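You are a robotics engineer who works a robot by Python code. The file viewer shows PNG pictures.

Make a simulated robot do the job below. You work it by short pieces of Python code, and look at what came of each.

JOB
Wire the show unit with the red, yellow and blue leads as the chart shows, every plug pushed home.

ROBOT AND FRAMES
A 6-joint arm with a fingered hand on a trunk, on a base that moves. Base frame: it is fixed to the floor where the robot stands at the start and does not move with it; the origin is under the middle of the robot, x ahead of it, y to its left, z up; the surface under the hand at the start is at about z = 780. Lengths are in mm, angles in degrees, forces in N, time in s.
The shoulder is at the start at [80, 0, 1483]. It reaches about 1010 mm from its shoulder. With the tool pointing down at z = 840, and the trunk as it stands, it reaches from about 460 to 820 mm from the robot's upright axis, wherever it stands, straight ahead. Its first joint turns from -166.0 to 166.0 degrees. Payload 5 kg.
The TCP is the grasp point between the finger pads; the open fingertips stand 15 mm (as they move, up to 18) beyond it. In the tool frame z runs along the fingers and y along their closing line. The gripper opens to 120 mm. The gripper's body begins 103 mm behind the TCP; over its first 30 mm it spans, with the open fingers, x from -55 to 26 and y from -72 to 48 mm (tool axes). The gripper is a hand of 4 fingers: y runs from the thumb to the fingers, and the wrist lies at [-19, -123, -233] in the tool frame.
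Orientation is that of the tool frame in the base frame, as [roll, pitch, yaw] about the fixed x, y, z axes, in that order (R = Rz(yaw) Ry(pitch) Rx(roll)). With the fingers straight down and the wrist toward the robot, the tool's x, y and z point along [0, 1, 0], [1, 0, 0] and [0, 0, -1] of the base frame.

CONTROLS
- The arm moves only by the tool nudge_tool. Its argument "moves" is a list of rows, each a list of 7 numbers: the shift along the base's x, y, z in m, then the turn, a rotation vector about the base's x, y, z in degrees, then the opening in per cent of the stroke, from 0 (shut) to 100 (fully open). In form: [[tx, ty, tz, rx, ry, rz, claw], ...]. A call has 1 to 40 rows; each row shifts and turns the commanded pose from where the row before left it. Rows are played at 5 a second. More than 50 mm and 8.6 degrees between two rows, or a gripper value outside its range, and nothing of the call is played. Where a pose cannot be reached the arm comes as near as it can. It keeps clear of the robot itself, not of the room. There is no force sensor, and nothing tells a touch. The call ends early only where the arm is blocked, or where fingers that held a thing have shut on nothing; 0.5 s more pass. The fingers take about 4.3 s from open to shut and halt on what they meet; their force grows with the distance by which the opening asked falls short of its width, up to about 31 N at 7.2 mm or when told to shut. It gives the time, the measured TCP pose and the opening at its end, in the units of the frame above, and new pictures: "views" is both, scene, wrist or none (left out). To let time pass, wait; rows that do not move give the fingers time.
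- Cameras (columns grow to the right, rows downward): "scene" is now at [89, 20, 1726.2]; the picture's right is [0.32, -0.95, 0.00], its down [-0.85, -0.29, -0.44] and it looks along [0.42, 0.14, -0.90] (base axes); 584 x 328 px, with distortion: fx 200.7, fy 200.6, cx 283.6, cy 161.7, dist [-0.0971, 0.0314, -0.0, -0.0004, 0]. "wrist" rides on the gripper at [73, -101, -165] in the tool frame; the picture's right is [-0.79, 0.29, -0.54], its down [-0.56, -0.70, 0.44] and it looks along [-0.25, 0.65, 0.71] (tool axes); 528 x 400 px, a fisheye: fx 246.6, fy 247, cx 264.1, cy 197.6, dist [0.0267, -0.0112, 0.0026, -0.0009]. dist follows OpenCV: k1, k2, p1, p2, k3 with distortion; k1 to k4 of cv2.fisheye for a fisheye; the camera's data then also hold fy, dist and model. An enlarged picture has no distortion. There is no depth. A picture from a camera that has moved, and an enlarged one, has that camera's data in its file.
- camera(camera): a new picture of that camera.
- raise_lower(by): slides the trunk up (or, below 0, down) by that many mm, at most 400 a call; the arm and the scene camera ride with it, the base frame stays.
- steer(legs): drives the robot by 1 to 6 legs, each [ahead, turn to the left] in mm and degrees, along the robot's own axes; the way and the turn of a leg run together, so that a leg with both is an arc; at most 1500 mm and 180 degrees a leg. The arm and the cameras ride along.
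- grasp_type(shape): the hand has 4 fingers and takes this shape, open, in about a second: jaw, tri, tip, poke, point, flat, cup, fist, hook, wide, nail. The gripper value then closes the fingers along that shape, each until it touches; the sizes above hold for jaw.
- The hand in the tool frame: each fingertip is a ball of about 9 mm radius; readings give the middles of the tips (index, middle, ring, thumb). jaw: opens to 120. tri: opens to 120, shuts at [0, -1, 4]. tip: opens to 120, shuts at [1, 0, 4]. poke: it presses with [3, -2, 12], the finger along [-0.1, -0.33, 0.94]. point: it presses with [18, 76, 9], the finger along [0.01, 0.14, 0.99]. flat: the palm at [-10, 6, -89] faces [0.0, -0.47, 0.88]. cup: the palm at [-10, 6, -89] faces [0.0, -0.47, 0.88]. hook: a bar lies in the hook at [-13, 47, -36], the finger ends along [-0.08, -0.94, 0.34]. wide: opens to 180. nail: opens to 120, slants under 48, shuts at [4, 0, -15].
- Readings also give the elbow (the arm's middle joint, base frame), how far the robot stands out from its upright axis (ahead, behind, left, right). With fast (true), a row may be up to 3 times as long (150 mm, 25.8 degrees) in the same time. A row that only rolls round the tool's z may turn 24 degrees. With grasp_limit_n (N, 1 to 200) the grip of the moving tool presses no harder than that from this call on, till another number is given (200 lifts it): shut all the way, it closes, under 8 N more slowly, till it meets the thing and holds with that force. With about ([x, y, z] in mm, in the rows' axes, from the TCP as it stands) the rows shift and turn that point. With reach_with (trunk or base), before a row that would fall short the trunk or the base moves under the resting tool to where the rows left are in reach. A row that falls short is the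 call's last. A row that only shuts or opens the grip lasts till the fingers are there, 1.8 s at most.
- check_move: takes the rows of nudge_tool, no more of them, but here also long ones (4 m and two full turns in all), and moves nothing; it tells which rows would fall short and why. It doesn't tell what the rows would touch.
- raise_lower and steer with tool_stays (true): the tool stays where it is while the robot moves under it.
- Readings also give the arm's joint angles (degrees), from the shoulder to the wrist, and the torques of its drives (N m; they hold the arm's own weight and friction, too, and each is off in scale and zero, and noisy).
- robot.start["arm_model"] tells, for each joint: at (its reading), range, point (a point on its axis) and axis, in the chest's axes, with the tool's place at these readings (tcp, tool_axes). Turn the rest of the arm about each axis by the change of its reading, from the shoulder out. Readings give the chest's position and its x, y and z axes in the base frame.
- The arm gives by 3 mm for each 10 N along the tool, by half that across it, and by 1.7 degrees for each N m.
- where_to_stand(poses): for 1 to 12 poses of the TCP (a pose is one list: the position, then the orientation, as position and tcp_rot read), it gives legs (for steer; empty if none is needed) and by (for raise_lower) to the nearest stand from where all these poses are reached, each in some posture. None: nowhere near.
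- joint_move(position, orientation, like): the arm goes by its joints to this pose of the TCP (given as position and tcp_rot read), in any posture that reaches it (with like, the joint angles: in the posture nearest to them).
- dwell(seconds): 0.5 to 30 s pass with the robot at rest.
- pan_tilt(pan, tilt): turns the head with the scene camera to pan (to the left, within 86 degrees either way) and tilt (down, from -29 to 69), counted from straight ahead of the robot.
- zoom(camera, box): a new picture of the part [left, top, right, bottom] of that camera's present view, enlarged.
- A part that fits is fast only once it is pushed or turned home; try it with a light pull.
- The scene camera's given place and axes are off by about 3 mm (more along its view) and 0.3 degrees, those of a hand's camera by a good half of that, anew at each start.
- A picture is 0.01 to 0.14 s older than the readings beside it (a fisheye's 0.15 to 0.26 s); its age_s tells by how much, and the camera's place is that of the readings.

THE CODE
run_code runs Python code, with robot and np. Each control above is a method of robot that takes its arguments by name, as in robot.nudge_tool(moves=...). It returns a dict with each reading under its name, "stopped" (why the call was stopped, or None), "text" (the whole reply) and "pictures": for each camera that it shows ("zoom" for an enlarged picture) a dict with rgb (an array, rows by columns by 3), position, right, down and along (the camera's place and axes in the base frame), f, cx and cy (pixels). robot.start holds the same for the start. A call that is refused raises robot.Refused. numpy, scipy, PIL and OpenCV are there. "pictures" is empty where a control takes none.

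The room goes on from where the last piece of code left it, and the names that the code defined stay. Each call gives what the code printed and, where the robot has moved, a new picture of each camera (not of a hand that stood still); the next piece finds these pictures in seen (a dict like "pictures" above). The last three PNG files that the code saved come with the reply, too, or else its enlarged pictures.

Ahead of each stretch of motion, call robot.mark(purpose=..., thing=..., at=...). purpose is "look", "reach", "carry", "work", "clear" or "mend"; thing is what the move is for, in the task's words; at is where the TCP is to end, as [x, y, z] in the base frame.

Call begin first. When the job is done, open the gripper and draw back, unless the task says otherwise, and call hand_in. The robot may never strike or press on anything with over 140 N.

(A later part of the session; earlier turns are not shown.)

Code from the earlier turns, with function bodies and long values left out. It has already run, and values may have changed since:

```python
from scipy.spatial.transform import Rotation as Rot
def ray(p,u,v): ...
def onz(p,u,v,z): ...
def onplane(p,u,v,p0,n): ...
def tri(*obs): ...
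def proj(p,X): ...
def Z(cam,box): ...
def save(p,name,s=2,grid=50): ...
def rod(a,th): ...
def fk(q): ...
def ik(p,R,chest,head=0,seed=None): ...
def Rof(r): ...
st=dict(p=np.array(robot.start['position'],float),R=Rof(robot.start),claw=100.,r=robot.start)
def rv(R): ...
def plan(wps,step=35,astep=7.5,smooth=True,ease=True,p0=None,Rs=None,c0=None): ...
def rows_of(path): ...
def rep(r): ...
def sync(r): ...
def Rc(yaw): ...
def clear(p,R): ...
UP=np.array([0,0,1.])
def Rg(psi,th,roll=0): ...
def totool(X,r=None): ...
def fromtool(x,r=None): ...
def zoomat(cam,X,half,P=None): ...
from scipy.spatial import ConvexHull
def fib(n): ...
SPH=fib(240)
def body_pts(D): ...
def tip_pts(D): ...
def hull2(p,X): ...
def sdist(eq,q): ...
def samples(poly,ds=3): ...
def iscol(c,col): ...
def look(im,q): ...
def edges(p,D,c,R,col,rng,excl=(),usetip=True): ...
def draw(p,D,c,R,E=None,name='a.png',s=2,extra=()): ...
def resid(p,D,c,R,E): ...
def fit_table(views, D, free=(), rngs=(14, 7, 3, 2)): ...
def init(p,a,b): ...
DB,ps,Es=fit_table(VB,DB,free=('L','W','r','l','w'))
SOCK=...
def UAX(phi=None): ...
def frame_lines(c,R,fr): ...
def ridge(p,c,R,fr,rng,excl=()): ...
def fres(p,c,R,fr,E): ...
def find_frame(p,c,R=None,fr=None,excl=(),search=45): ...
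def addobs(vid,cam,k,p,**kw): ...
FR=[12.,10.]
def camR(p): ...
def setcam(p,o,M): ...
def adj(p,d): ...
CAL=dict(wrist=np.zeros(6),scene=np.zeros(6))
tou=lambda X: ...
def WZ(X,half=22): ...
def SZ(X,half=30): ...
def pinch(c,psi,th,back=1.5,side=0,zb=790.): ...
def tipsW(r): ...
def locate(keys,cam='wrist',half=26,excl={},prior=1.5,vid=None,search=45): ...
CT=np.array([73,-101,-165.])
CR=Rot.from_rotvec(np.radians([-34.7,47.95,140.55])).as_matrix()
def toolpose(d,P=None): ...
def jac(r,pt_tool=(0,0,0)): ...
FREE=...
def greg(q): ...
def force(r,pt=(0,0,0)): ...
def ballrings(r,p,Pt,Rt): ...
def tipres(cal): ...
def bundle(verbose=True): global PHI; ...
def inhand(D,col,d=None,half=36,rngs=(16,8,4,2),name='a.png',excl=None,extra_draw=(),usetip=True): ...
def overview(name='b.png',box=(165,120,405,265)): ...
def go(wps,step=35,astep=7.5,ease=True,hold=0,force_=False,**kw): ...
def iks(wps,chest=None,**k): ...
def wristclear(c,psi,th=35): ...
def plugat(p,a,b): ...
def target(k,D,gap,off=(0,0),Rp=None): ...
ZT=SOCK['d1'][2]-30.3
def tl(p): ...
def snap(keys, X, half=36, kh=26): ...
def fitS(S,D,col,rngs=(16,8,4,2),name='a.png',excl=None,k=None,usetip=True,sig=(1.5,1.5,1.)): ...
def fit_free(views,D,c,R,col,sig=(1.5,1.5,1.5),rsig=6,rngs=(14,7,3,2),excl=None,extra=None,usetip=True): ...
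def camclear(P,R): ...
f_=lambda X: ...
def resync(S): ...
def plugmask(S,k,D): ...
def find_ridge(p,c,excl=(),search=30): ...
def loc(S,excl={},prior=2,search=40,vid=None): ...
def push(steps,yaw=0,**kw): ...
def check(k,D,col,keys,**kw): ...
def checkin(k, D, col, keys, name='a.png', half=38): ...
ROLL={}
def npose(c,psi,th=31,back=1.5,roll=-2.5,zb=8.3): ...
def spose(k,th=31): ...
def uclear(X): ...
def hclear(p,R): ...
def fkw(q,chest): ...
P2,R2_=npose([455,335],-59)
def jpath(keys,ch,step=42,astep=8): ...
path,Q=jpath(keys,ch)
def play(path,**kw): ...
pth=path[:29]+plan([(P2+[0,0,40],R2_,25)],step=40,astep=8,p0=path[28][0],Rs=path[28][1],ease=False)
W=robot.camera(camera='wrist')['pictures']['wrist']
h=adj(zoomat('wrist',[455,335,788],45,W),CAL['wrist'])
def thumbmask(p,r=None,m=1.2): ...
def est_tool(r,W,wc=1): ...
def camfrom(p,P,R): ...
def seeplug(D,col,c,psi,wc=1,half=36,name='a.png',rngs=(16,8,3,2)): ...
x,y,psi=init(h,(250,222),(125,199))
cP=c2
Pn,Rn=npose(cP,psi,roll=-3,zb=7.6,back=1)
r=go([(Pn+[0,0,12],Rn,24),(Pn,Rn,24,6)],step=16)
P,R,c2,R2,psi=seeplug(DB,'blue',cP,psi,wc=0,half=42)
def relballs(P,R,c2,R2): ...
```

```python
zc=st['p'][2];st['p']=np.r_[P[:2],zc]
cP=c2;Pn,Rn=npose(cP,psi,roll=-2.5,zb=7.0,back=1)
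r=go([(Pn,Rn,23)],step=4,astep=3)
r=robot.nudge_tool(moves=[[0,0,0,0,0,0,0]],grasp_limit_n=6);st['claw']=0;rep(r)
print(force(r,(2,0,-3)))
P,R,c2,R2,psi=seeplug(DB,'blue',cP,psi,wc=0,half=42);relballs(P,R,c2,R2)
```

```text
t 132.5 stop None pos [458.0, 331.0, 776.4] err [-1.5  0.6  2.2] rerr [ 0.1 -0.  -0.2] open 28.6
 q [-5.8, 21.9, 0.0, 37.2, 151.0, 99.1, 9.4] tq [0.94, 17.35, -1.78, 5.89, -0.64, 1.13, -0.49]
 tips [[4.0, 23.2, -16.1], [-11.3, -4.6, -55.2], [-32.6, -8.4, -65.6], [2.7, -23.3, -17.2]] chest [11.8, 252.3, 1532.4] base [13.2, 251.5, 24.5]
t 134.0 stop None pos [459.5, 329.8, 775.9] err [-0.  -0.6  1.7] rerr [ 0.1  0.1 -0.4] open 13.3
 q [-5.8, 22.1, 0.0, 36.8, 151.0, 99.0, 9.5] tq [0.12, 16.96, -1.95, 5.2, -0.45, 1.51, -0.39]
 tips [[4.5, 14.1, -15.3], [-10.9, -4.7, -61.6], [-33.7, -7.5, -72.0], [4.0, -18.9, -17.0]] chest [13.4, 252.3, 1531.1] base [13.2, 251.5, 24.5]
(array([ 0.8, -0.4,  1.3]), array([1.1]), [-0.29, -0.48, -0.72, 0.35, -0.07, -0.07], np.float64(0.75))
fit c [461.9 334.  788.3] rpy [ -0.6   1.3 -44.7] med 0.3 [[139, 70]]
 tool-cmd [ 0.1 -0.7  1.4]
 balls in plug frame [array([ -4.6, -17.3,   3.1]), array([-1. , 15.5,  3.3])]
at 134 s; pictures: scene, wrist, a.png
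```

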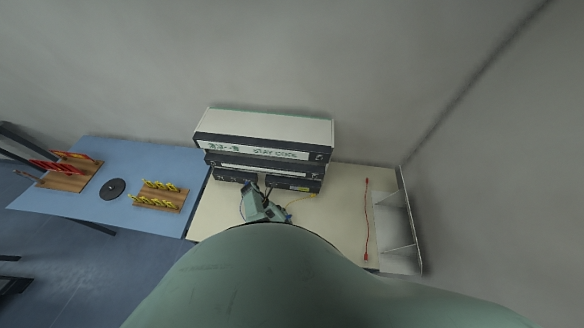

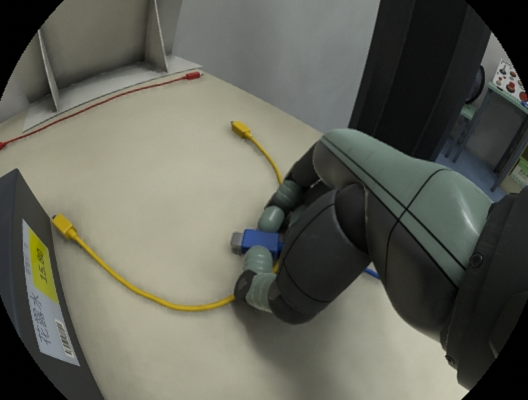

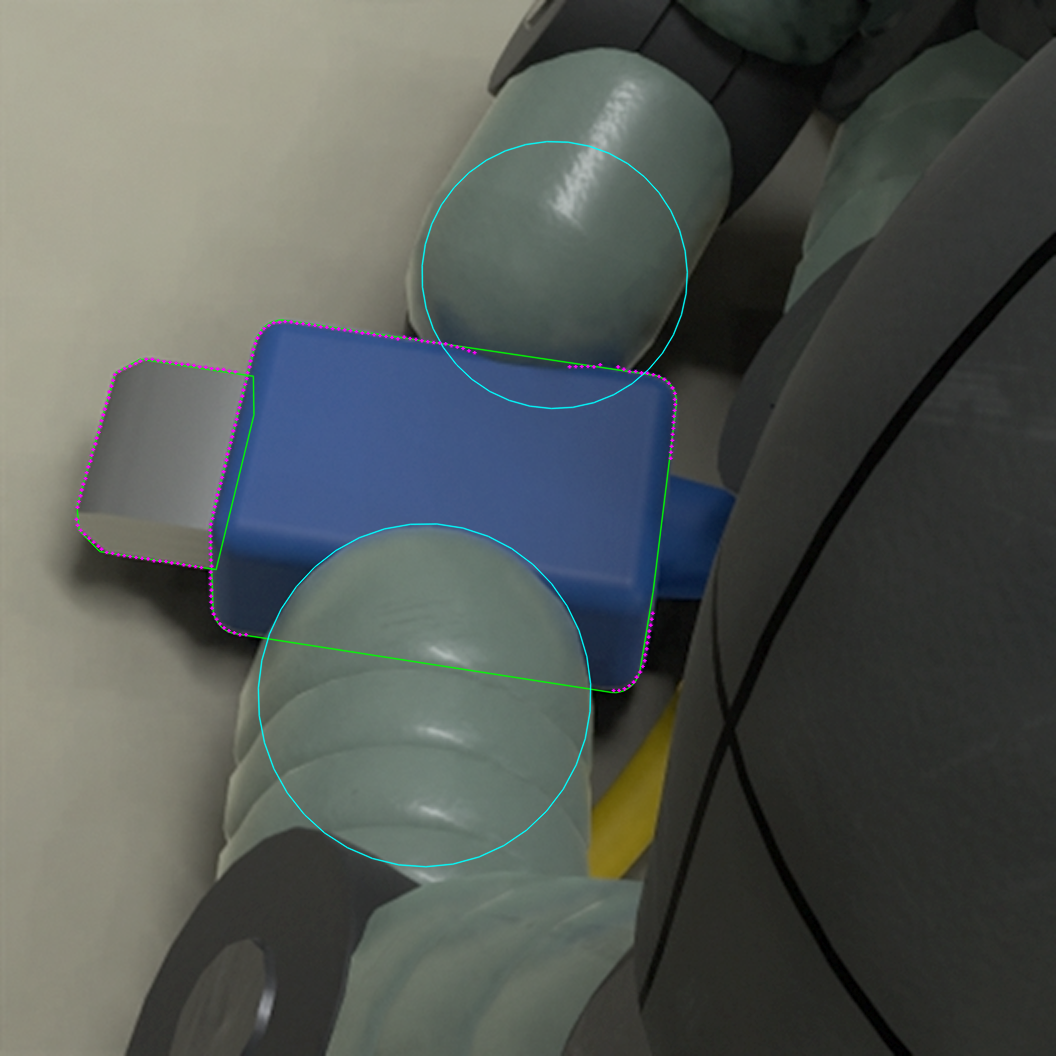

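```python
G=dict(c=R.T@(c2-P),R=R.T@R2,up=3);print(G['c'])
Rp=UAX()@Rot.from_rotvec(np.radians([0,-1.,2])).as_matrix()
P1,R1=target('d2',DB,12,Rp=Rp);P0,_=target('d2',DB,40,(-8,8),Rp=Rp);print(camclear(P1,R1),camclear(*target('d2',DB,-9.1)))
robot.mark(purpose='carry',thing='blue lead, second plug, to the price strip DATA socket',at=P1.tolist())
wps=[(st['p']+[0,0,20],Rn,None,8),(st['p']+[20,25,40],rod(UP,12)@Rn),(P0,R1),(P1,R1,None,14)]
print([hclear(p,R) for p,R,c in plan(wps,step=22,astep=6)])
r=go(wps,step=22,astep=6,grasp_limit_n=18)
S=snap(['d2','d1'],SOCK['d2']-UAX()[:,0]*24,46);FREE.append((r['joint angles'],r['joint torques']))
def seatmask(S,k,D):
    U=UAX();p=adj(S['ks'][k],CAL['wrist']);q=hull2(p,body_pts(D)@(U@rod([1,0,0],ROLL.get(k,0))).T+SOCK[k]-U[:,0]*D['L']/2)[0];q=(q[:,None]+12*np.array([[1,1],[1,-1],[-1,1],[-1,-1]])).reshape(-1,2);return {k:[q[ConvexHull(q).vertices]]}
loc(S,seatmask(S,'d1',DB));fitS(S,DB,'blue',k='d2',rngs=(18,9,4,3),excl=[[thumbmask(S['plug'])]])
```

```text
[  4.9  -3.8 -12.1]
50.087621574811706 22.068354929540686
[(51, -16), (51, -11), (51, -4), (51, 5), (49, 14), (49, 21), (49, 20), (50, 19), (52, 18), (53, 17), (55, 16), (53, 15), (43, 14), (31, 10), (23, 8), (19, 7)]
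t 137.7 stop None pos [576.2, 435.9, 802.3] err [-0.5 -0.7  2.9] rerr [-0.2 -0.1 -0.1] open 10.7
 q [-14.4, 17.4, 0.0, 48.8, 129.8, 79.3, -21.6] tq [0.67, 17.19, -1.49, 6.94, -1.41, 0.71, -0.15]
 tips [[4.9, 14.1, -13.6], [-10.6, -2.9, -68.6], [-32.9, -5.5, -78.2], [2.5, -18.7, -15.8]] chest [13.6, 252.4, 1531.1] base [13.2, 251.5, 24.5]
Traceback (most recent call last):
  File "code72", line 9, in <module>
    S=snap(['d2','d1'],SOCK['d2']-UAX()[:,0]*24,46);FREE.append((r['joint angles'],r['joint torques']))
  File "code53", line 5, in snap
    return dict(W=W,plug=zoomat('wrist',X,half,W),ks={k:zoomat('wrist',SOCK[k],kh,W) for k in keys})
                                                        ~~~~~~^^^^^^^^^^^^^^^^^^^^^^
  File "code24", line 11, in zoomat
    return Z(cam,[u-half,v-hv,u+half,v+hv])
  File "code3", line 37, in Z
    def Z(cam,box): return robot.zoom(camera=cam,box=[int(round(b)) for b in box])['pictures']['zoom']
                           ~~~~~~~~~~^^^^^^^^^^^^^^^^^^^^^^^^^^^^^^^^^^^^^^^^^^^^^
Refused: 411 is not a number from 0 to 400
at 138 s; pictures: scene, wrist, 390_zoom.png, 391_zoom.png
```

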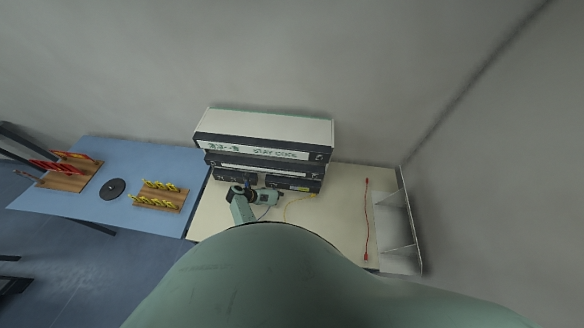

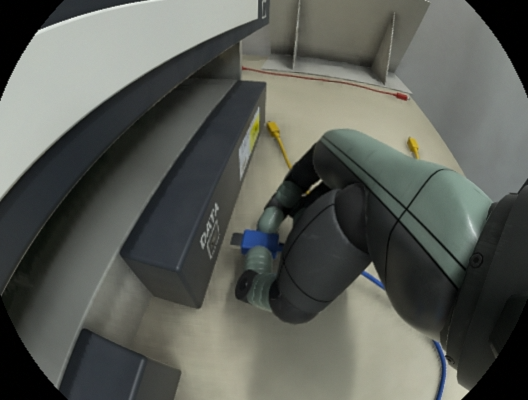

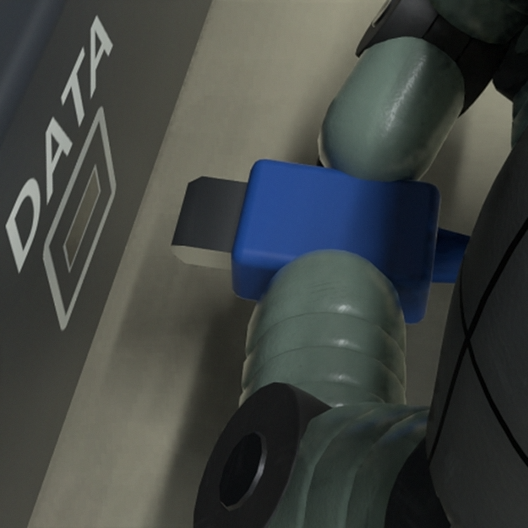

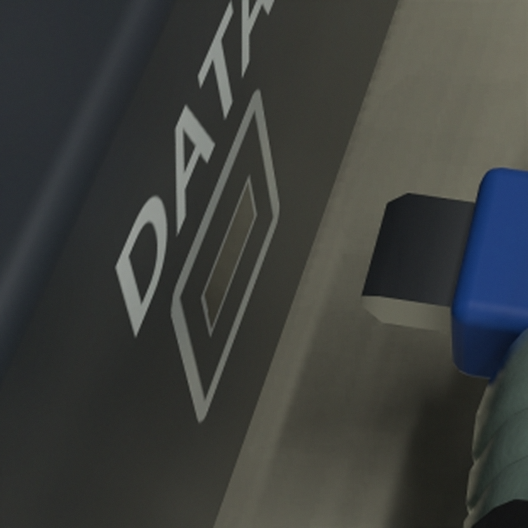

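```python
def zoomat(cam,X,half,P=None):
    P=P or robot.camera(camera=cam)['pictures'][cam];H_,W_=P['rgb'].shape[:2]
    u,v=proj(P,X)[0];hv=half if cam=='wrist' else half*328/584
    u=np.clip(u,half,W_-half);v=np.clip(v,hv,H_-hv)
    return Z(cam,[u-half,v-hv,u+half,v+hv])
def seatmask(S,k,D):
    U=UAX();p=adj(S['ks'][k],CAL['wrist']);q=hull2(p,body_pts(D)@(U@rod([1,0,0],ROLL.get(k,0))).T+SOCK[k]-U[:,0]*D['L']/2)[0];q=(q[:,None]+12*np.array([[1,1],[1,-1],[-1,1],[-1,-1]])).reshape(-1,2);return {k:[q[ConvexHull(q).vertices]]}
S=snap(['d2','out'],SOCK['d2']-UAX()[:,0]*24,44,kh=24);FREE.append((r['joint angles'],r['joint torques']))
loc(S);fitS(S,DB,'blue',k='d2',rngs=(18,9,4,3),excl=[[thumbmask(S['plug'])]]);relballs(S['Pt'],S['Rt'],S['c'],S['R'])
print(camclear(*target('d2',DB,-9.1)))
```

```text
loc dp [-1.2 -1.6 -0.9] dr [-0.16, -0.15, -0.09] rms 0.28 [[55, 30, 53, 29], [7, 46, 7, 49]]
fit c [572.7 437.8 811.6] rpy [-1.6 -3.   7.1] med 0.41 [[128, 64]]
 in tool [  4.2  -3.5 -10.7] change [ 0.1 -0.4 -1.5] [-1.3 -2.   1.2] | tool-cmd [-2.1 -2.6  1.1] [-0.2 -0.1 -0.3]
 TIP (in,left,up) [-13.97, -2.6, 0.35] face [-23.04, -3.07, -0.13] roll,pitch,yaw [-1.5 -3.1  2.9]
 balls in plug frame [array([ -3.8, -17.2,   3.1]), array([-1.3, 15.7,  3.4])]
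13.769712098189315
at 138 s; pictures: a.png
```

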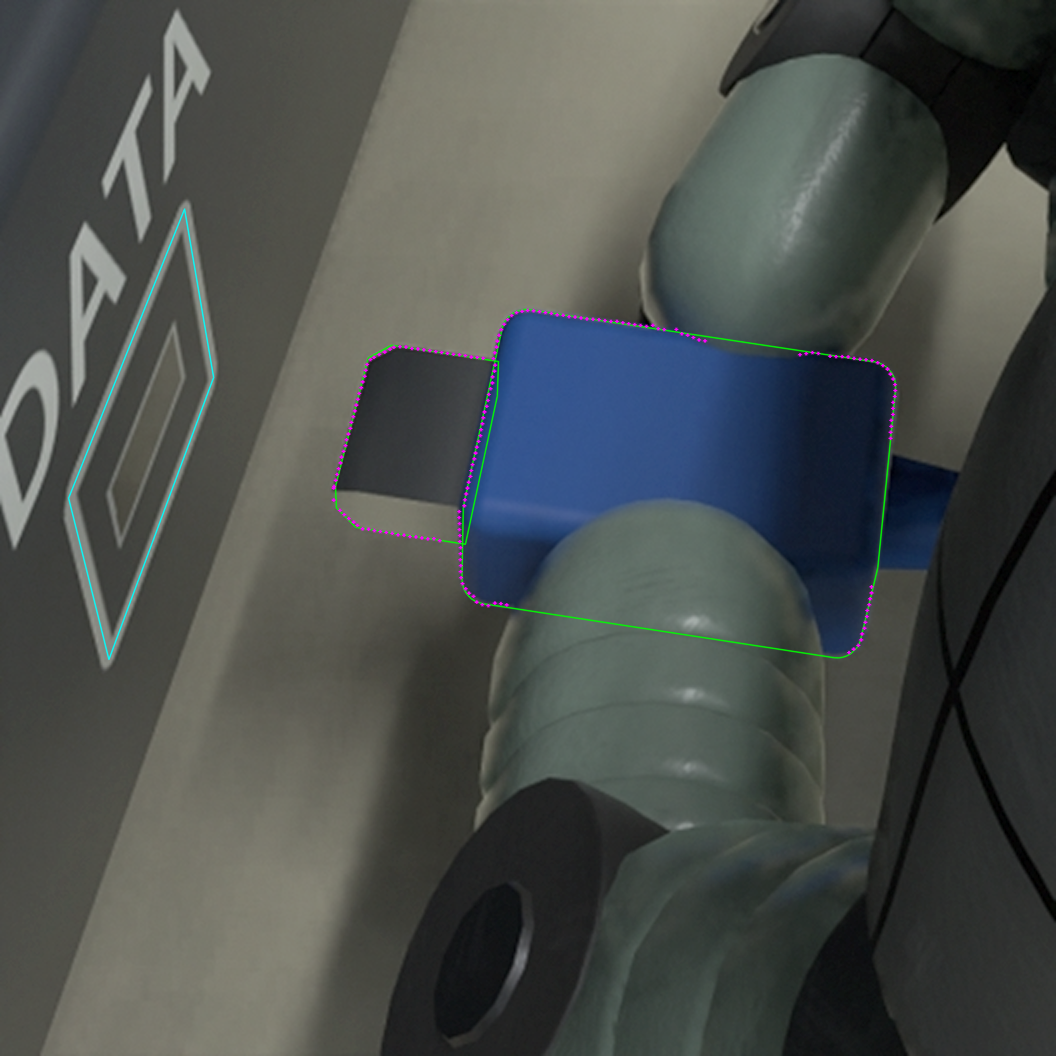

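```python
def RP(roll,pitch,yaw): return UAX()@Rot.from_rotvec(np.radians([0,pitch,yaw])).as_matrix()@rod([1,0,0],roll)
Rp=RP(0,-2.7,1.0);print(camclear(*target('d2',DB,-9.1,Rp=Rp)))
resync(S);P1,R1=target('d2',DB,2,Rp=Rp)
r=go([(P1,R1)],step=5)
S=snap(['d2','out'],SOCK['d2']-UAX()[:,0]*16,38,kh=24);FREE.append((r['joint angles'],r['joint torques']))
loc(S,plugmask(S,'d2',DB));fitS(S,DB,'blue',k='d2',rngs=(8,4,3),excl=[[thumbmask(S['plug'])]])
```

```text
23.96355759722563
t 139.0 stop None pos [588.1, 442.2, 800.5] err [1.8 3.9 0.4] rerr [ 0.1 -0.3  0.5] open 10.6
 q [-13.5, 20.0, 0.0, 45.5, 131.3, 78.4, -20.4] tq [0.71, 18.67, -1.98, 8.17, -1.25, 0.81, -0.31]
 tips [[4.9, 14.1, -13.6], [-10.6, -2.9, -68.6], [-32.9, -5.5, -78.2], [2.5, -18.7, -15.8]] chest [13.7, 252.5, 1531.1] base [13.2, 251.5, 24.5]
loc dp [-2.3 -3.2 -0.8] dr [-0.24, -0.09, 0.14] rms 0.39 [[54, 29, 20, 27], [0, 47, 6, 51]]
fit c [584.1 442.5 811.5] rpy [-0.3 -3.1  5.9] med 0.47 [[143, 77]]
 in tool [  4.1  -3.4 -10.4] change [ 0.1 -0.1 -0.3] [-0.2 -0.1  0.4] | tool-cmd [-0.2  0.6  0.4] [ 0.  -0.3  0.4]
 TIP (in,left,up) [-2.23, 0.81, 0.25] face [-11.31, 0.53, -0.24] roll,pitch,yaw [-0.2 -3.1  1.8]
at 139 s; pictures: scene, wrist, a.png
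```

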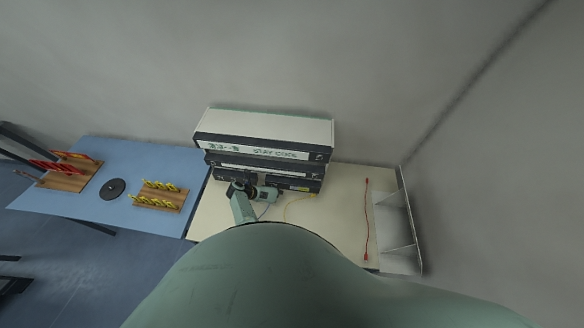

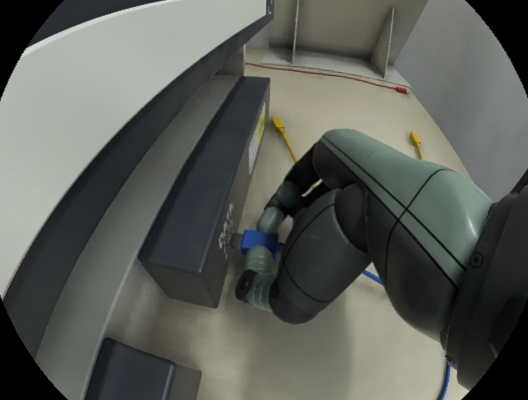

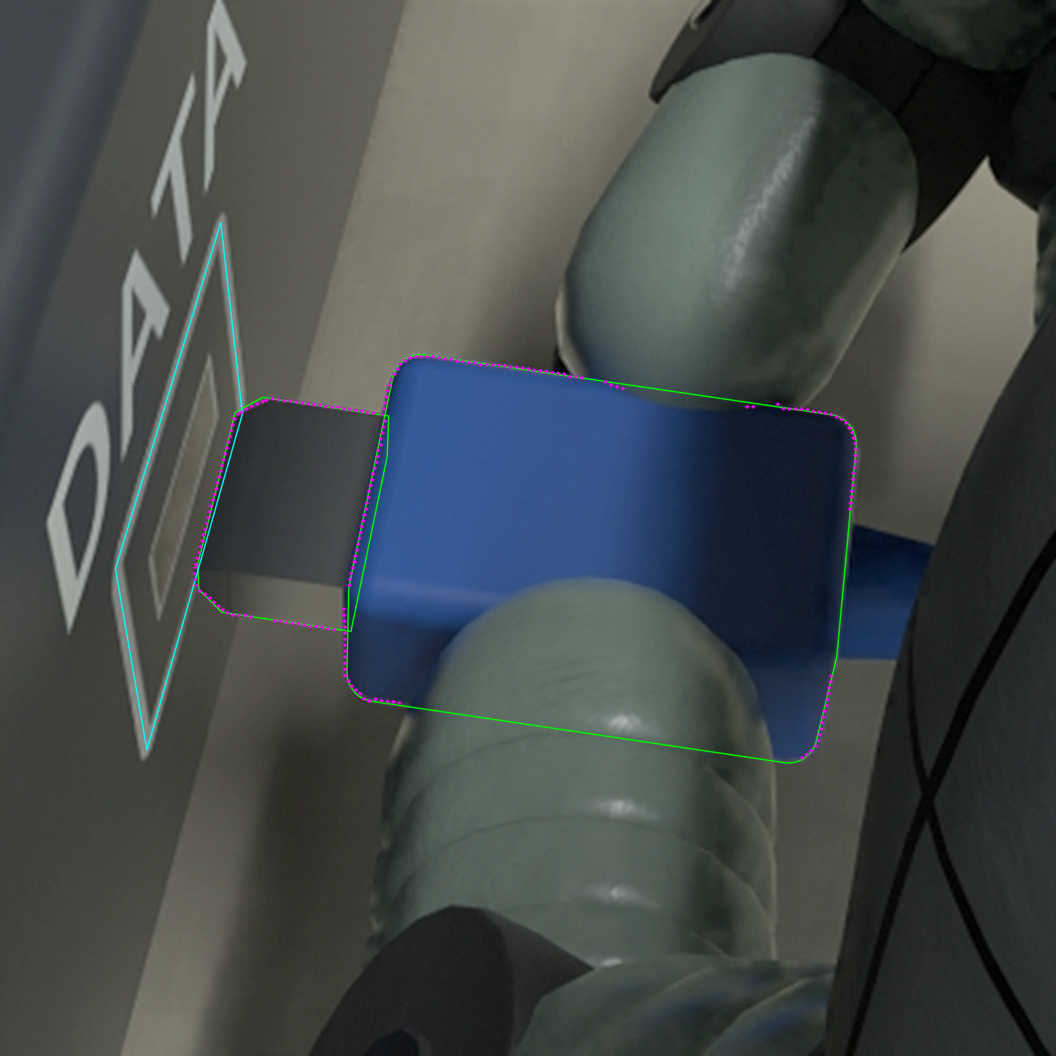

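```python
resync(S)
robot.mark(purpose='work',thing='blue lead, second plug, into the price strip DATA socket',at=target('d2',DB,-DB['l'],Rp=Rp)[0].tolist())
r=push([(1.5,-.6,-.2),(2,0,0),(2,0,.2),(2,.3,.2),(2,.3,0)])
def check(k,D,col,keys,seated={},**kw):
    S=snap(keys,SOCK[k]-UAX()[:,0]*15,38,kh=24);ex=plugmask(S,k,D) if k in keys else {}
    for kk,DD in seated.items(): ex.update(seatmask(S,kk,DD))
    loc(S,ex);fitS(S,D,col,k=k,**{'rngs':(14,7,4,3),'excl':[[thumbmask(S['plug'])]],**kw});print(' camclear',round(camclear(S['Pt'],S['Rt']),1));return S
S=check('d2',DB,'blue',['d2','out'],usetip=False)
```

```text
t 140.4 stop None pos [595.6, 441.5, 800.3] err [ 0.1  1.9 -0.4] rerr [0.3 0.  0.2] open 11.1
 q [-12.9, 21.4, 0.0, 43.1, 130.9, 77.3, -20.0] tq [1.77, 22.12, -1.92, 9.47, -2.5, -0.37, -0.15]
 tips [[4.9, 14.1, -13.6], [-10.6, -2.9, -68.6], [-32.9, -5.5, -78.2], [1.9, -18.0, -17.1]] chest [12.2, 251.7, 1531.4] base [13.1, 251.5, 24.5]
 F(in,left,up) [-8.3  1.   1.2] (array([1.7]), [1.34, 3.29, 1.91, -1.11, -1.17, 0.17], np.float64(0.82))
skip out [0, 46, 4, 51]
skip out [0, 46, 4, 51]
loc dp [-1.6 -1.3 -1.4] dr [-0.05, 0.12, -0.12] rms 0.24 [[22, 28, 17, 24]]
fit c [590.  442.2 811. ] rpy [ 3.9 -2.9  5.3] med 0.31 [[137, 0]]
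 in tool [  3.3  -2.9 -11.2] change [-1.2 -0.3  0.3] [ 3.9  0.1 -0.5] | tool-cmd [-2.4 -0.3 -0.9] [ 0.2  0.  -0.1]
 TIP (in,left,up) [3.69, -0.14, -0.27] face [-5.4, -0.32, -0.73] roll,pitch,yaw [ 3.9 -2.9  1.2]
 camclear 29.5
at 140 s; pictures: scene, wrist, a.png
```

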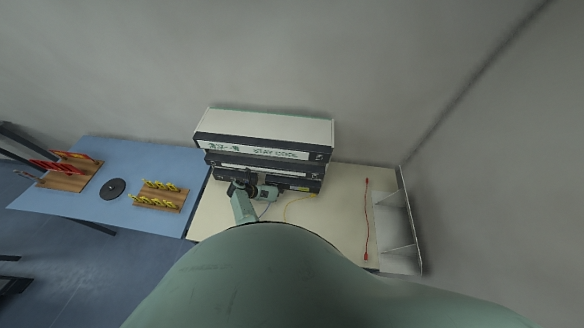

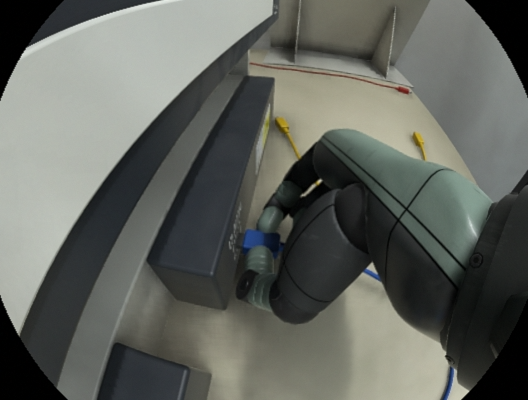

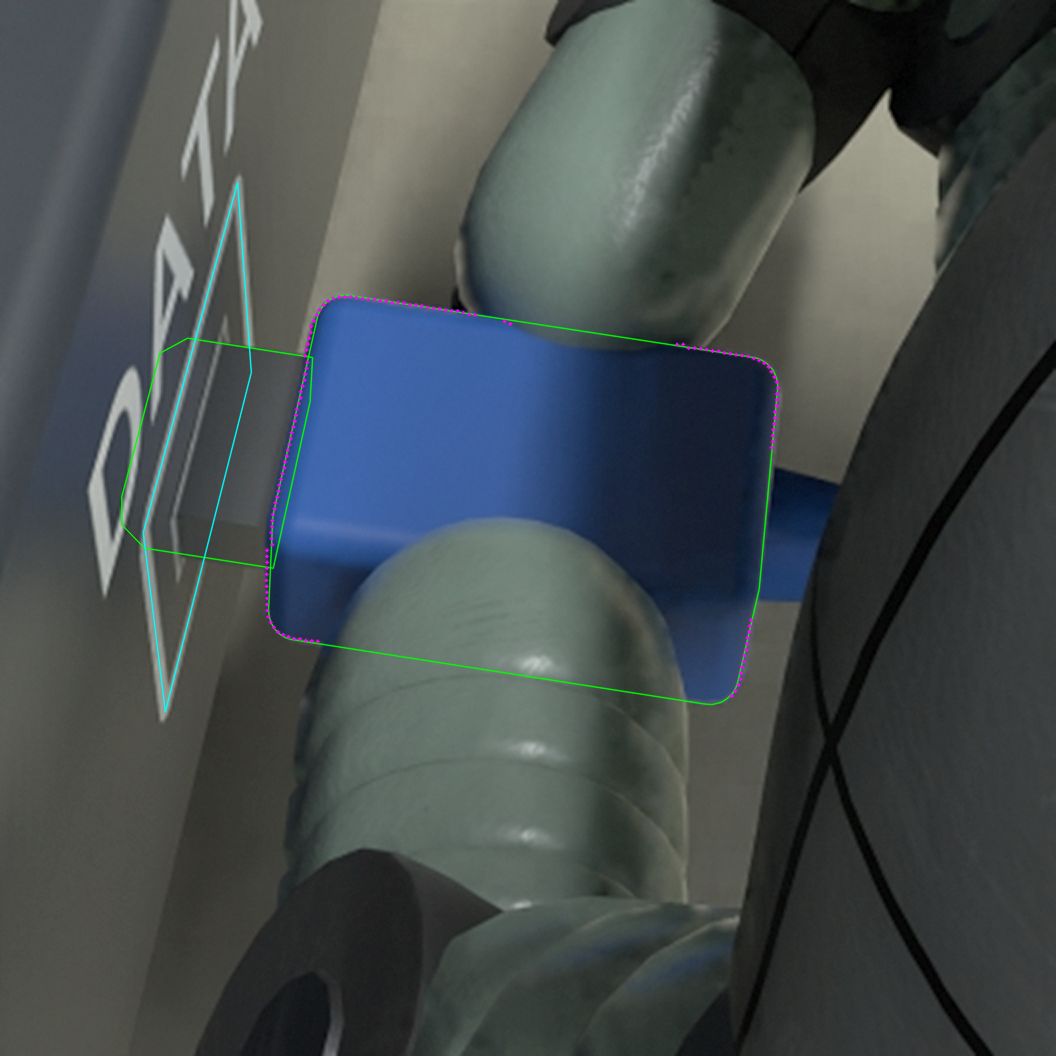

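```python
r=push([(2,.6,.8),(2,.3,.3),(2,0,0),(2,0,0),(1.5,0,0)])
S=check('d2',DB,'blue',['d2','out'],usetip=False)
```

```text
t 141.7 stop None pos [602.7, 442.7, 801.6] err [-2.2  1.5 -0.2] rerr [0.1 0.  0.1] open 11.3
 q [-12.4, 23.1, 0.0, 40.3, 130.6, 76.4, -19.5] tq [2.81, 26.39, -1.09, 10.06, -3.13, -0.97, -0.07]
 tips [[4.9, 14.1, -13.6], [-10.6, -2.9, -68.6], [-32.9, -5.5, -78.2], [0.7, -18.4, -17.3]] chest [11.8, 251.9, 1532.2] base [13.2, 251.5, 24.5]
 F(in,left,up) [-13.1   1.6   1.7] (array([2.7]), [2.38, 7.01, 2.59, -1.76, -1.79, 0.25], np.float64(0.82))
skip out [0, 47, 3, 50]
skip out [0, 47, 3, 50]
loc dp [-2.2 -1.4 -0.3] dr [-0.03, -0.0, 0.09] rms 0.29 [[6, 11, 0, 10]]
fit c [597.4 443.7 812.6] rpy [-6.5 -3.   5.6] med 0.27 [[77, 0]]
 in tool [  3.6  -2.7 -10.7] change [ 0.5 -0.3 -0.3] [-10.1  -0.2   0.3] | tool-cmd [-5.  -0.1 -0.2] [-0.   0.1 -0.1]
 TIP (in,left,up) [11.18, 0.88, 1.3] face [2.09, 0.65, 0.82] roll,pitch,yaw [-6.4 -3.1  1.3]
 camclear 22.4
at 142 s; pictures: scene, wrist, a.png
```

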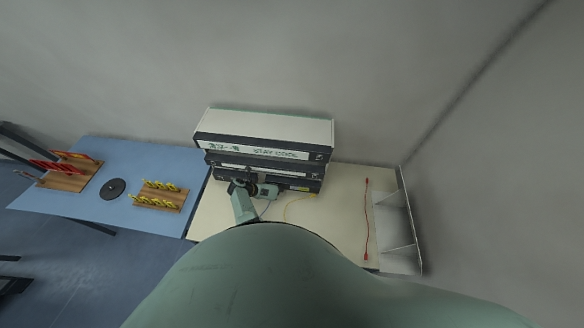

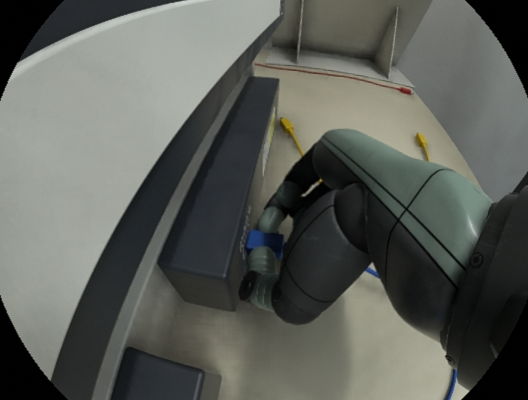

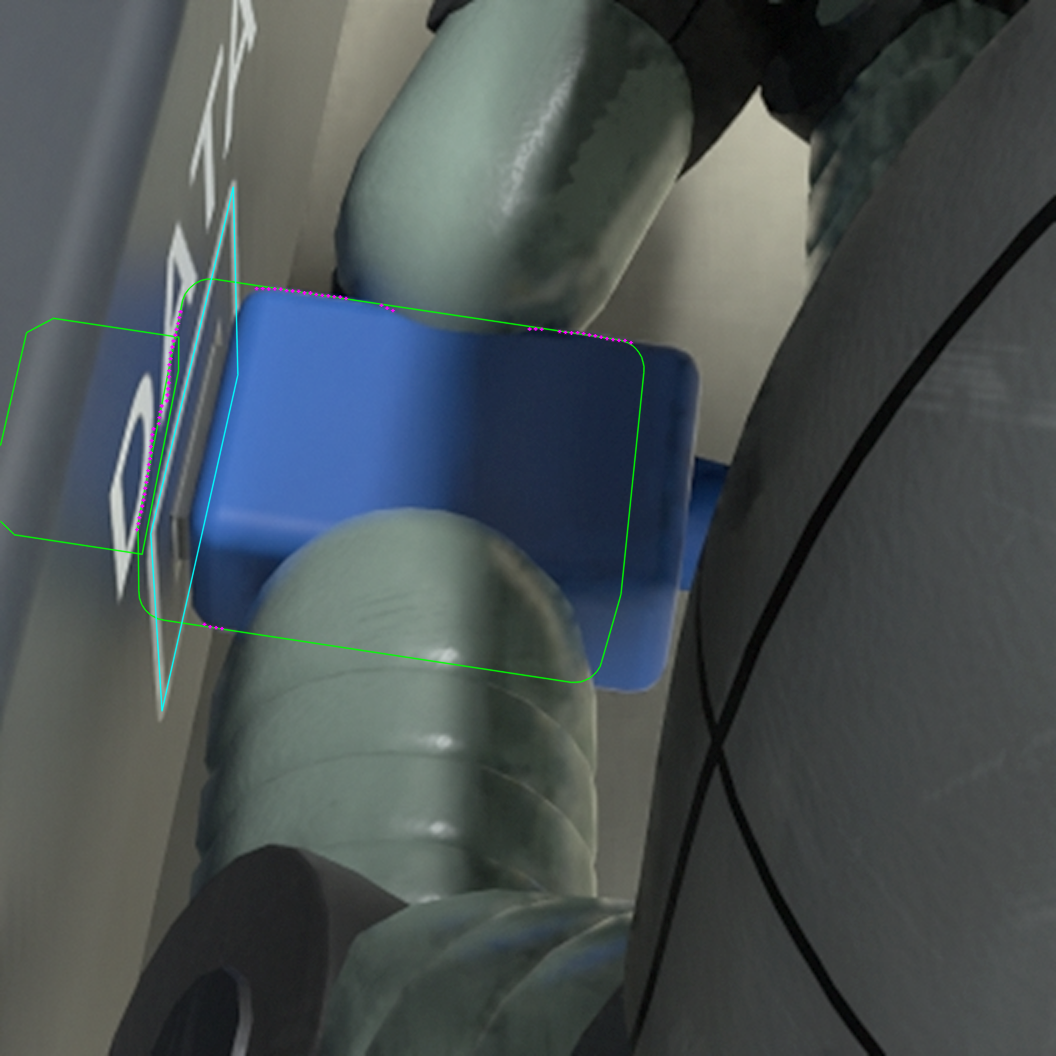

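```python
def fitseat(S,k,D,col,name='a.png',gap0=0.5):
    U=UAX();h=adj(S['plug'],S['d']);Rs=U@rod([1,0,0],ROLL.get(k,0));c=SOCK[k]-U[:,0]*(D['L']/2+gap0)
    fr=hull2(h,np.array([[x,a*14,b*10] for x in(-5,12) for a in(-1,1) for b in(-1,1)])@U.T+SOCK[k])[0]
    ex=[fr]+([thumbmask(S['plug'])] if 'W' in S else [])
    c2,R2,Es=fit_free([h],D,c,Rs,col,sig=(3,.4,.3),rsig=np.array([6 if D['round'] else 1.5,2,2]),rngs=(20,10,4,3),usetip=False,excl=[ex])
    S['c'],S['R']=c2,R2
    print(' SEAT face',np.round(U.T@(c2+R2@[D['L']/2,0,0]-SOCK[k]),2).tolist(),rv(U.T@R2),'| tool-cmd',U.T@(S['Pt']-st['p']),'camclear',round(camclear(S['Pt'],S['Rt']),1))
    relballs(S['Pt'],S['Rt'],c2,R2)
    f=frame_lines(SOCK[k],U,FR);draw(h,D,c2,R2,Es[0],name,extra=[np.vstack([f,f[:1]])])
def checkin(k,D,col,keys,seated={},name='a.png',half=38,gap0=.5):
    S=snap(keys,SOCK[k]-UAX()[:,0]*14,half,kh=24);ex={}
    for kk,DD in {k:D,**seated}.items():
        if kk in keys: ex.update(seatmask(S,kk,DD))
    loc(S,ex);fitseat(S,k,D,col,name,gap0);return S
fitseat(S,'d2',DB,'blue','b.png',1)
r=push([(0,0,0),(1.5,0,0,0,-.7,0),(1.8,0,0)],grasp_limit_n=30)
S=checkin('d2',DB,'blue',['d2','out'])
```

```text
fit c [594.  443.5 812.3] rpy [-0.  -1.2  5.5] med 0.33 [[71, 0]]
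 SEAT face [-1.32, 0.67, 0.11] [-0.  -1.2  1.3] | tool-cmd [-5.  -0.1 -0.2] camclear 22.4
 balls in plug frame [array([  0.2, -16.6,   3.5]), array([ 0.2, 16.4,  4.2])]
t 142.4 stop None pos [602.8, 442.8, 801.7] err [-5.4  1.4 -0.1] rerr [ 0.   0.3 -0. ] open 11.0
 q [-12.5, 23.2, 0.0, 39.9, 130.3, 76.2, -18.9] tq [3.41, 29.36, -2.01, 11.95, -3.92, -1.83, 0.03]
 tips [[4.9, 14.1, -13.6], [-10.6, -2.9, -68.6], [-32.9, -5.5, -78.2], [0.7, -18.4, -17.3]] chest [10.8, 251.3, 1530.4] base [13.1, 251.5, 24.5]
 F(in,left,up) [-18.5   1.5   1.7] (array([0.7]), [2.98, 9.97, 4.51, -2.55, -2.66, 0.35], np.float64(0.82))
skip out [0, 46, 0, 0]
skip out [0, 47, 3, 50]
loc dp [-1.3 -3.2 -2.2] dr [0.01, 0.07, -0.01] rms 0.3 [[54, 15, 0, 27]]
fit c [595.7 443.4 812.3] rpy [-0.1 -0.8  5.5] med 0.29 [[67, 0]]
 SEAT face [0.35, 0.49, 0.06] [-0.1 -0.8  1.3] | tool-cmd [-6.6 -1.4 -1.6] camclear 21.6
 balls in plug frame [array([ -0. , -17.7,   2. ]), array([ 0.1, 15.3,  2.8])]
at 142 s; pictures: scene, wrist, b.png, a.png
```

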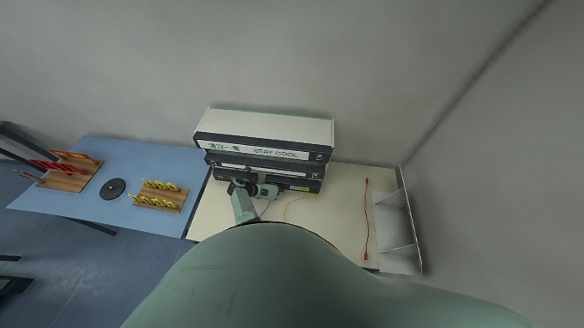

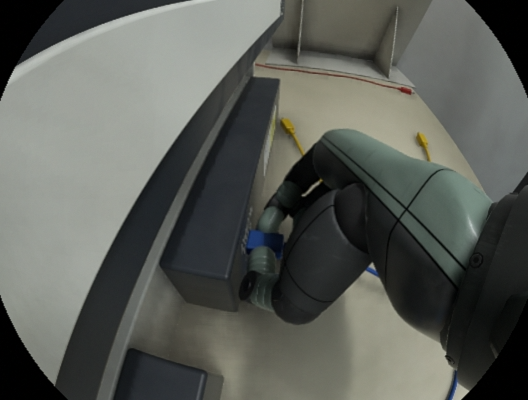

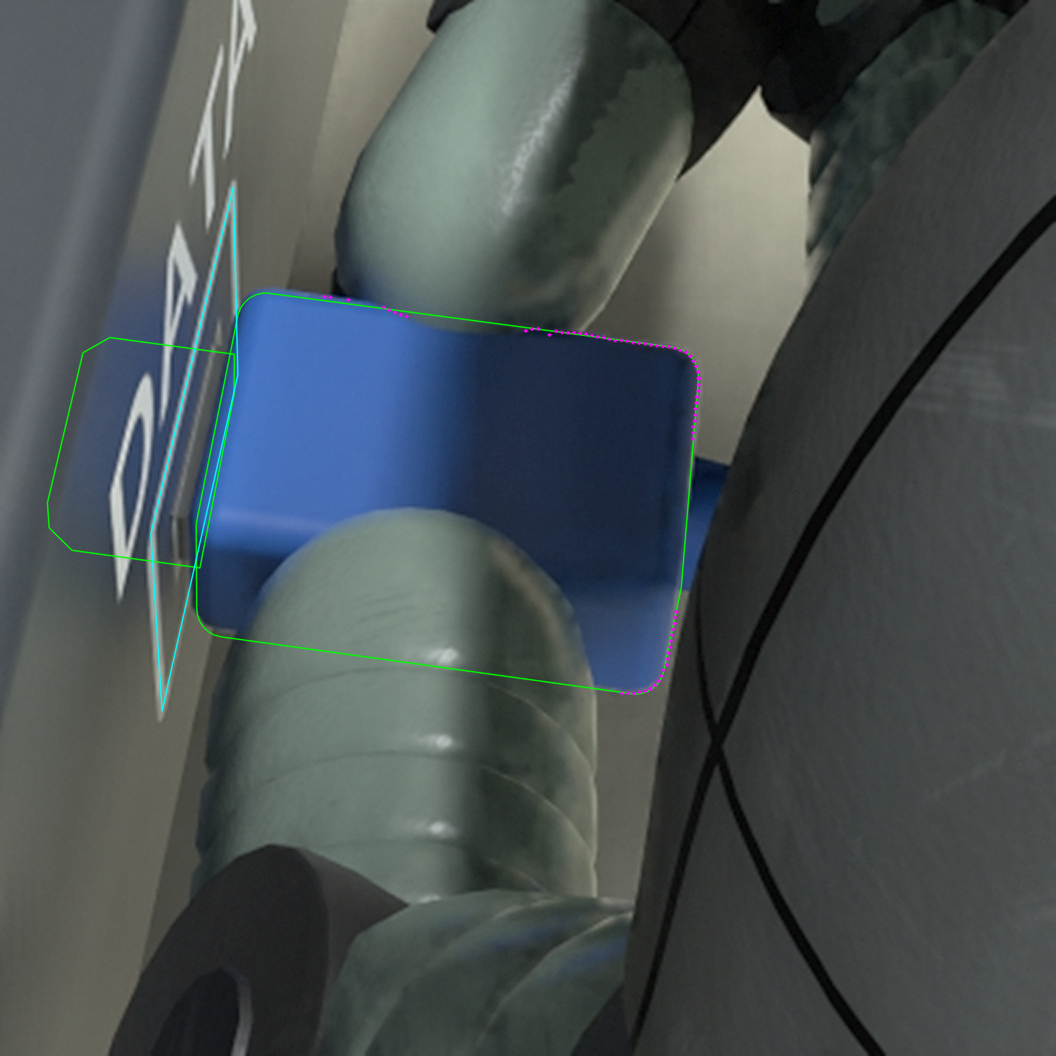

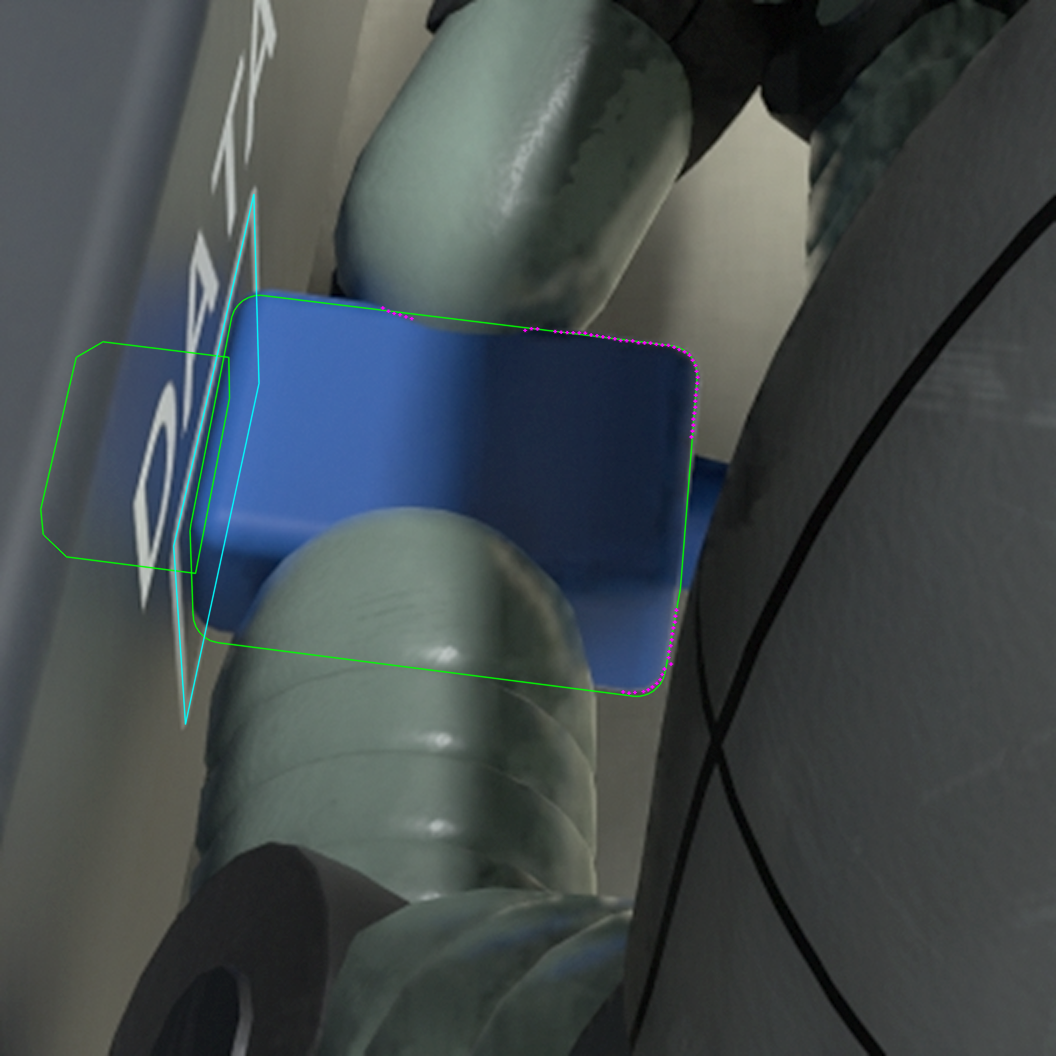

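```python
r=push([(-4,0,0),(-4,0,0),(-2.5,0,0)])
S=checkin('d2',DB,'blue',['d2','out'],gap0=0)
```

```text
t 143.3 stop None pos [598.9, 443.3, 802.0] err [1.2 2.6 0.2] rerr [0.4 0.2 0.1] open 9.5
 q [-12.9, 21.9, 0.0, 42.4, 130.5, 76.9, -19.4] tq [-0.16, 20.73, -1.32, 8.51, -1.78, 0.96, -0.25]
 tips [[5.2, 13.6, -14.8], [-10.6, -2.9, -68.6], [-32.9, -5.5, -78.2], [2.2, -18.4, -16.8]] chest [13.0, 252.5, 1531.8] base [13.4, 251.6, 24.4]
 F(in,left,up) [ 1.2 -1.  -3.6] (array([0.7]), [-0.59, 1.72, 0.95, -0.39, 0.16, 0.07], np.float64(0.82))
skip d2 [3, 8, 0, 26]
skip out [0, 47, 3, 50]
skip d2 [3, 8, 0, 26]
skip out [0, 47, 3, 50]
loc dp [0. 0. 0.] dr [0.0, 0.0, 0.0] rms 0.0 []
fit c [594.7 444.5 812.3] rpy [ 0.2 -1.9  3. ] med 0.31 [[64, 0]]
 SEAT face [-0.61, 1.02, 0.26] [ 0.2 -1.9 -1.2] | tool-cmd [1.3 1.1 0.3] camclear 25.3
 balls in plug frame [array([ -1.1, -15.9,   5.2]), array([-0.7, 16.3,  5.1])]
at 144 s; pictures: scene, wrist, a.png
```

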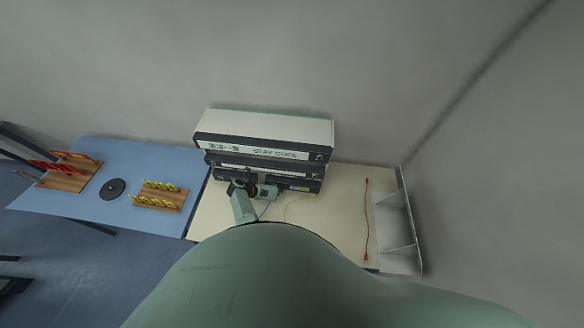

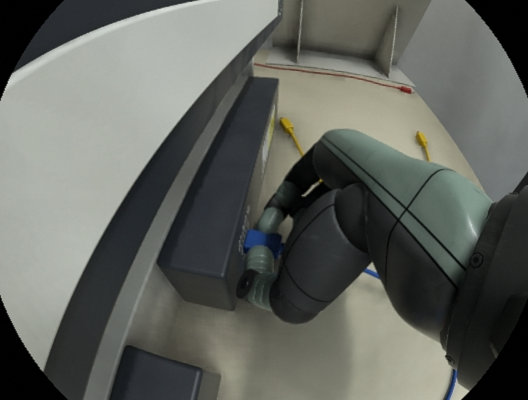

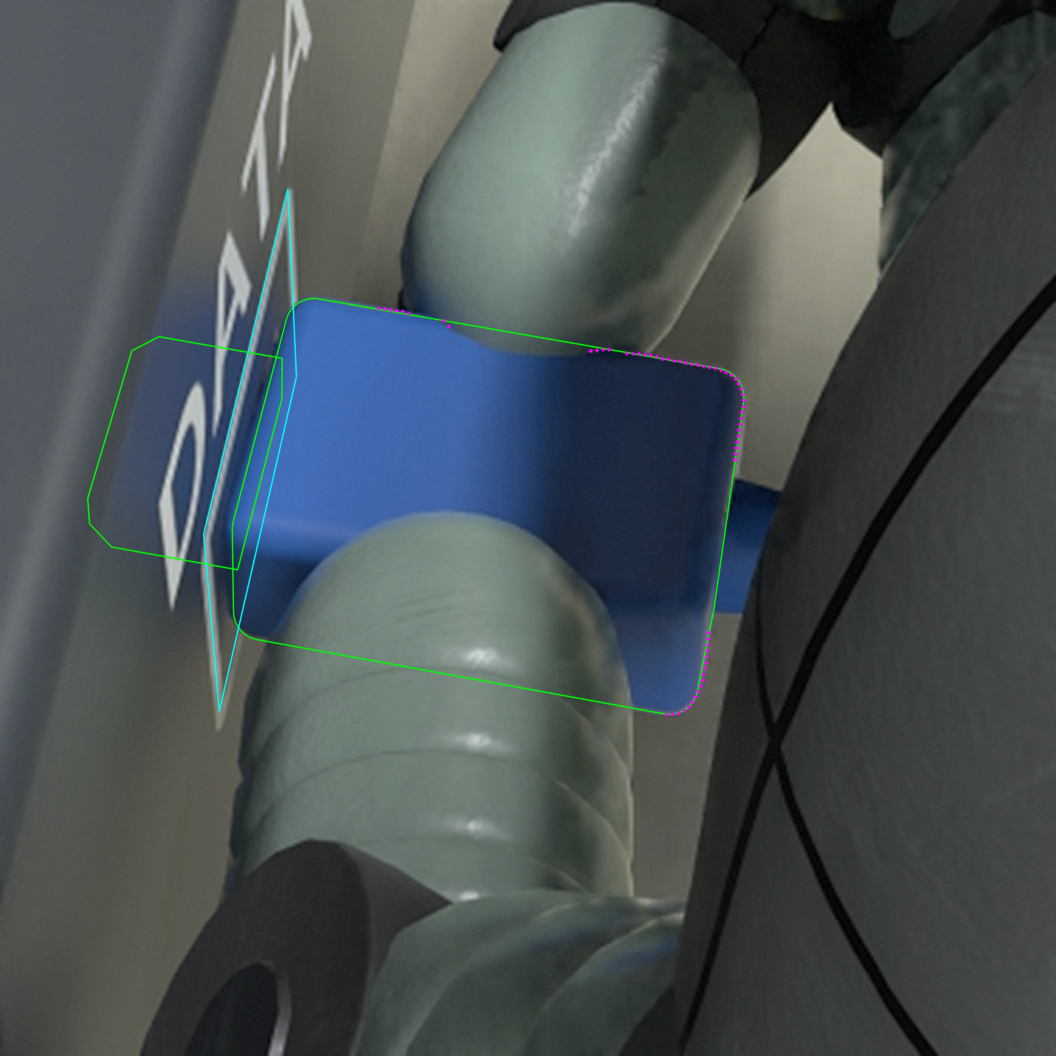

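```python
r=push([(-1.3,0,-.5)])
Sp=snap(['d2'],SOCK['d2']-UAX()[:,0]*14,38,kh=24);save(Sp['plug'],'b.png',grid=0)
U=UAX();Pb=st['p']+U@[-45,-10,45]
robot.mark(purpose='clear',thing='blue lead, second plug',at=Pb.tolist())
r=robot.nudge_tool(moves=[[0,0,0,0,0,0,25]]);st['claw']=25;rep(r)
r=go([(st['p']+U@[-4,0,14],None),(Pb,None,None,20)],step=12)
S=checkin('d2',DB,'blue',['d2','out'],gap0=0);FREE.append((r['joint angles'],r['joint torques']))
ov=overview('c.png')
```

```text
t 143.8 stop None pos [599.0, 444.0, 802.1] err [2.5 3.4 0.8] rerr [0.3 0.2 0.1] open 9.4
 q [-12.9, 22.0, 0.0, 42.3, 130.5, 76.9, -19.3] tq [-0.57, 19.01, -1.81, 6.72, -1.33, 1.01, -0.34]
 tips [[5.2, 13.6, -14.8], [-10.6, -2.9, -68.6], [-32.9, -5.5, -78.2], [3.0, -18.4, -17.1]] chest [12.8, 252.4, 1531.9] base [13.2, 251.5, 24.5]
 F(in,left,up) [ 2.  -0.7 -1.1] (array([4.8]), [-1.0, -0.04, -0.84, 0.06, 0.21, -0.02], np.float64(0.82))
t 145.6 stop None pos [596.5, 442.8, 801.9] err [0.  2.2 0.6] rerr [ 0.2  0.2 -0.1] open 31.0
 q [-12.9, 21.9, 0.0, 42.4, 130.6, 77.0, -19.3] tq [0.51, 19.0, -1.32, 6.95, -1.4, 0.83, -0.34]
 tips [[3.4, 24.4, -14.8], [-10.7, -4.4, -56.1], [-32.6, -8.1, -65.2], [3.5, -24.5, -15.7]] chest [11.5, 252.2, 1531.6] base [13.2, 251.5, 24.5]
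t 147.2 stop None pos [553.3, 429.7, 845.9] err [ 1.   2.3 -0.4] rerr [ 0.4  0.2 -0. ] open 30.8
 q [-15.2, 10.0, 0.0, 68.3, 132.6, 87.9, -28.6] tq [0.58, 15.49, -1.52, 8.12, -1.6, 0.36, -0.37]
 tips [[3.4, 24.4, -14.8], [-10.7, -4.4, -56.1], [-32.6, -8.1, -65.2], [3.5, -24.5, -15.7]] chest [11.2, 252.0, 1531.6] base [13.2, 251.5, 24.5]
skip d2 [0, 6, 2, 21]
skip d2 [1, 7, 2, 21]
loc dp [ 0.7 -0.6 -0.5] dr [0.19, 0.06, -0.05] rms 0.16 [[12, 41, 13, 43]]
fit c [594.1 445.5 812.6] rpy [ 4.2  0.5 -0.1] med 0.27 [[113, 0]]
 SEAT face [-1.1, 1.32, -0.02] [ 4.2  0.4 -4.3] | tool-cmd [ 2.   2.1 -0.7] camclear 70.4
 balls in plug frame [array([-47.5, -36.4,  49.5]), array([-44.3,  12.3,  47. ])]
at 147 s; pictures: scene, wrist, b.png, a.png, c.png
```

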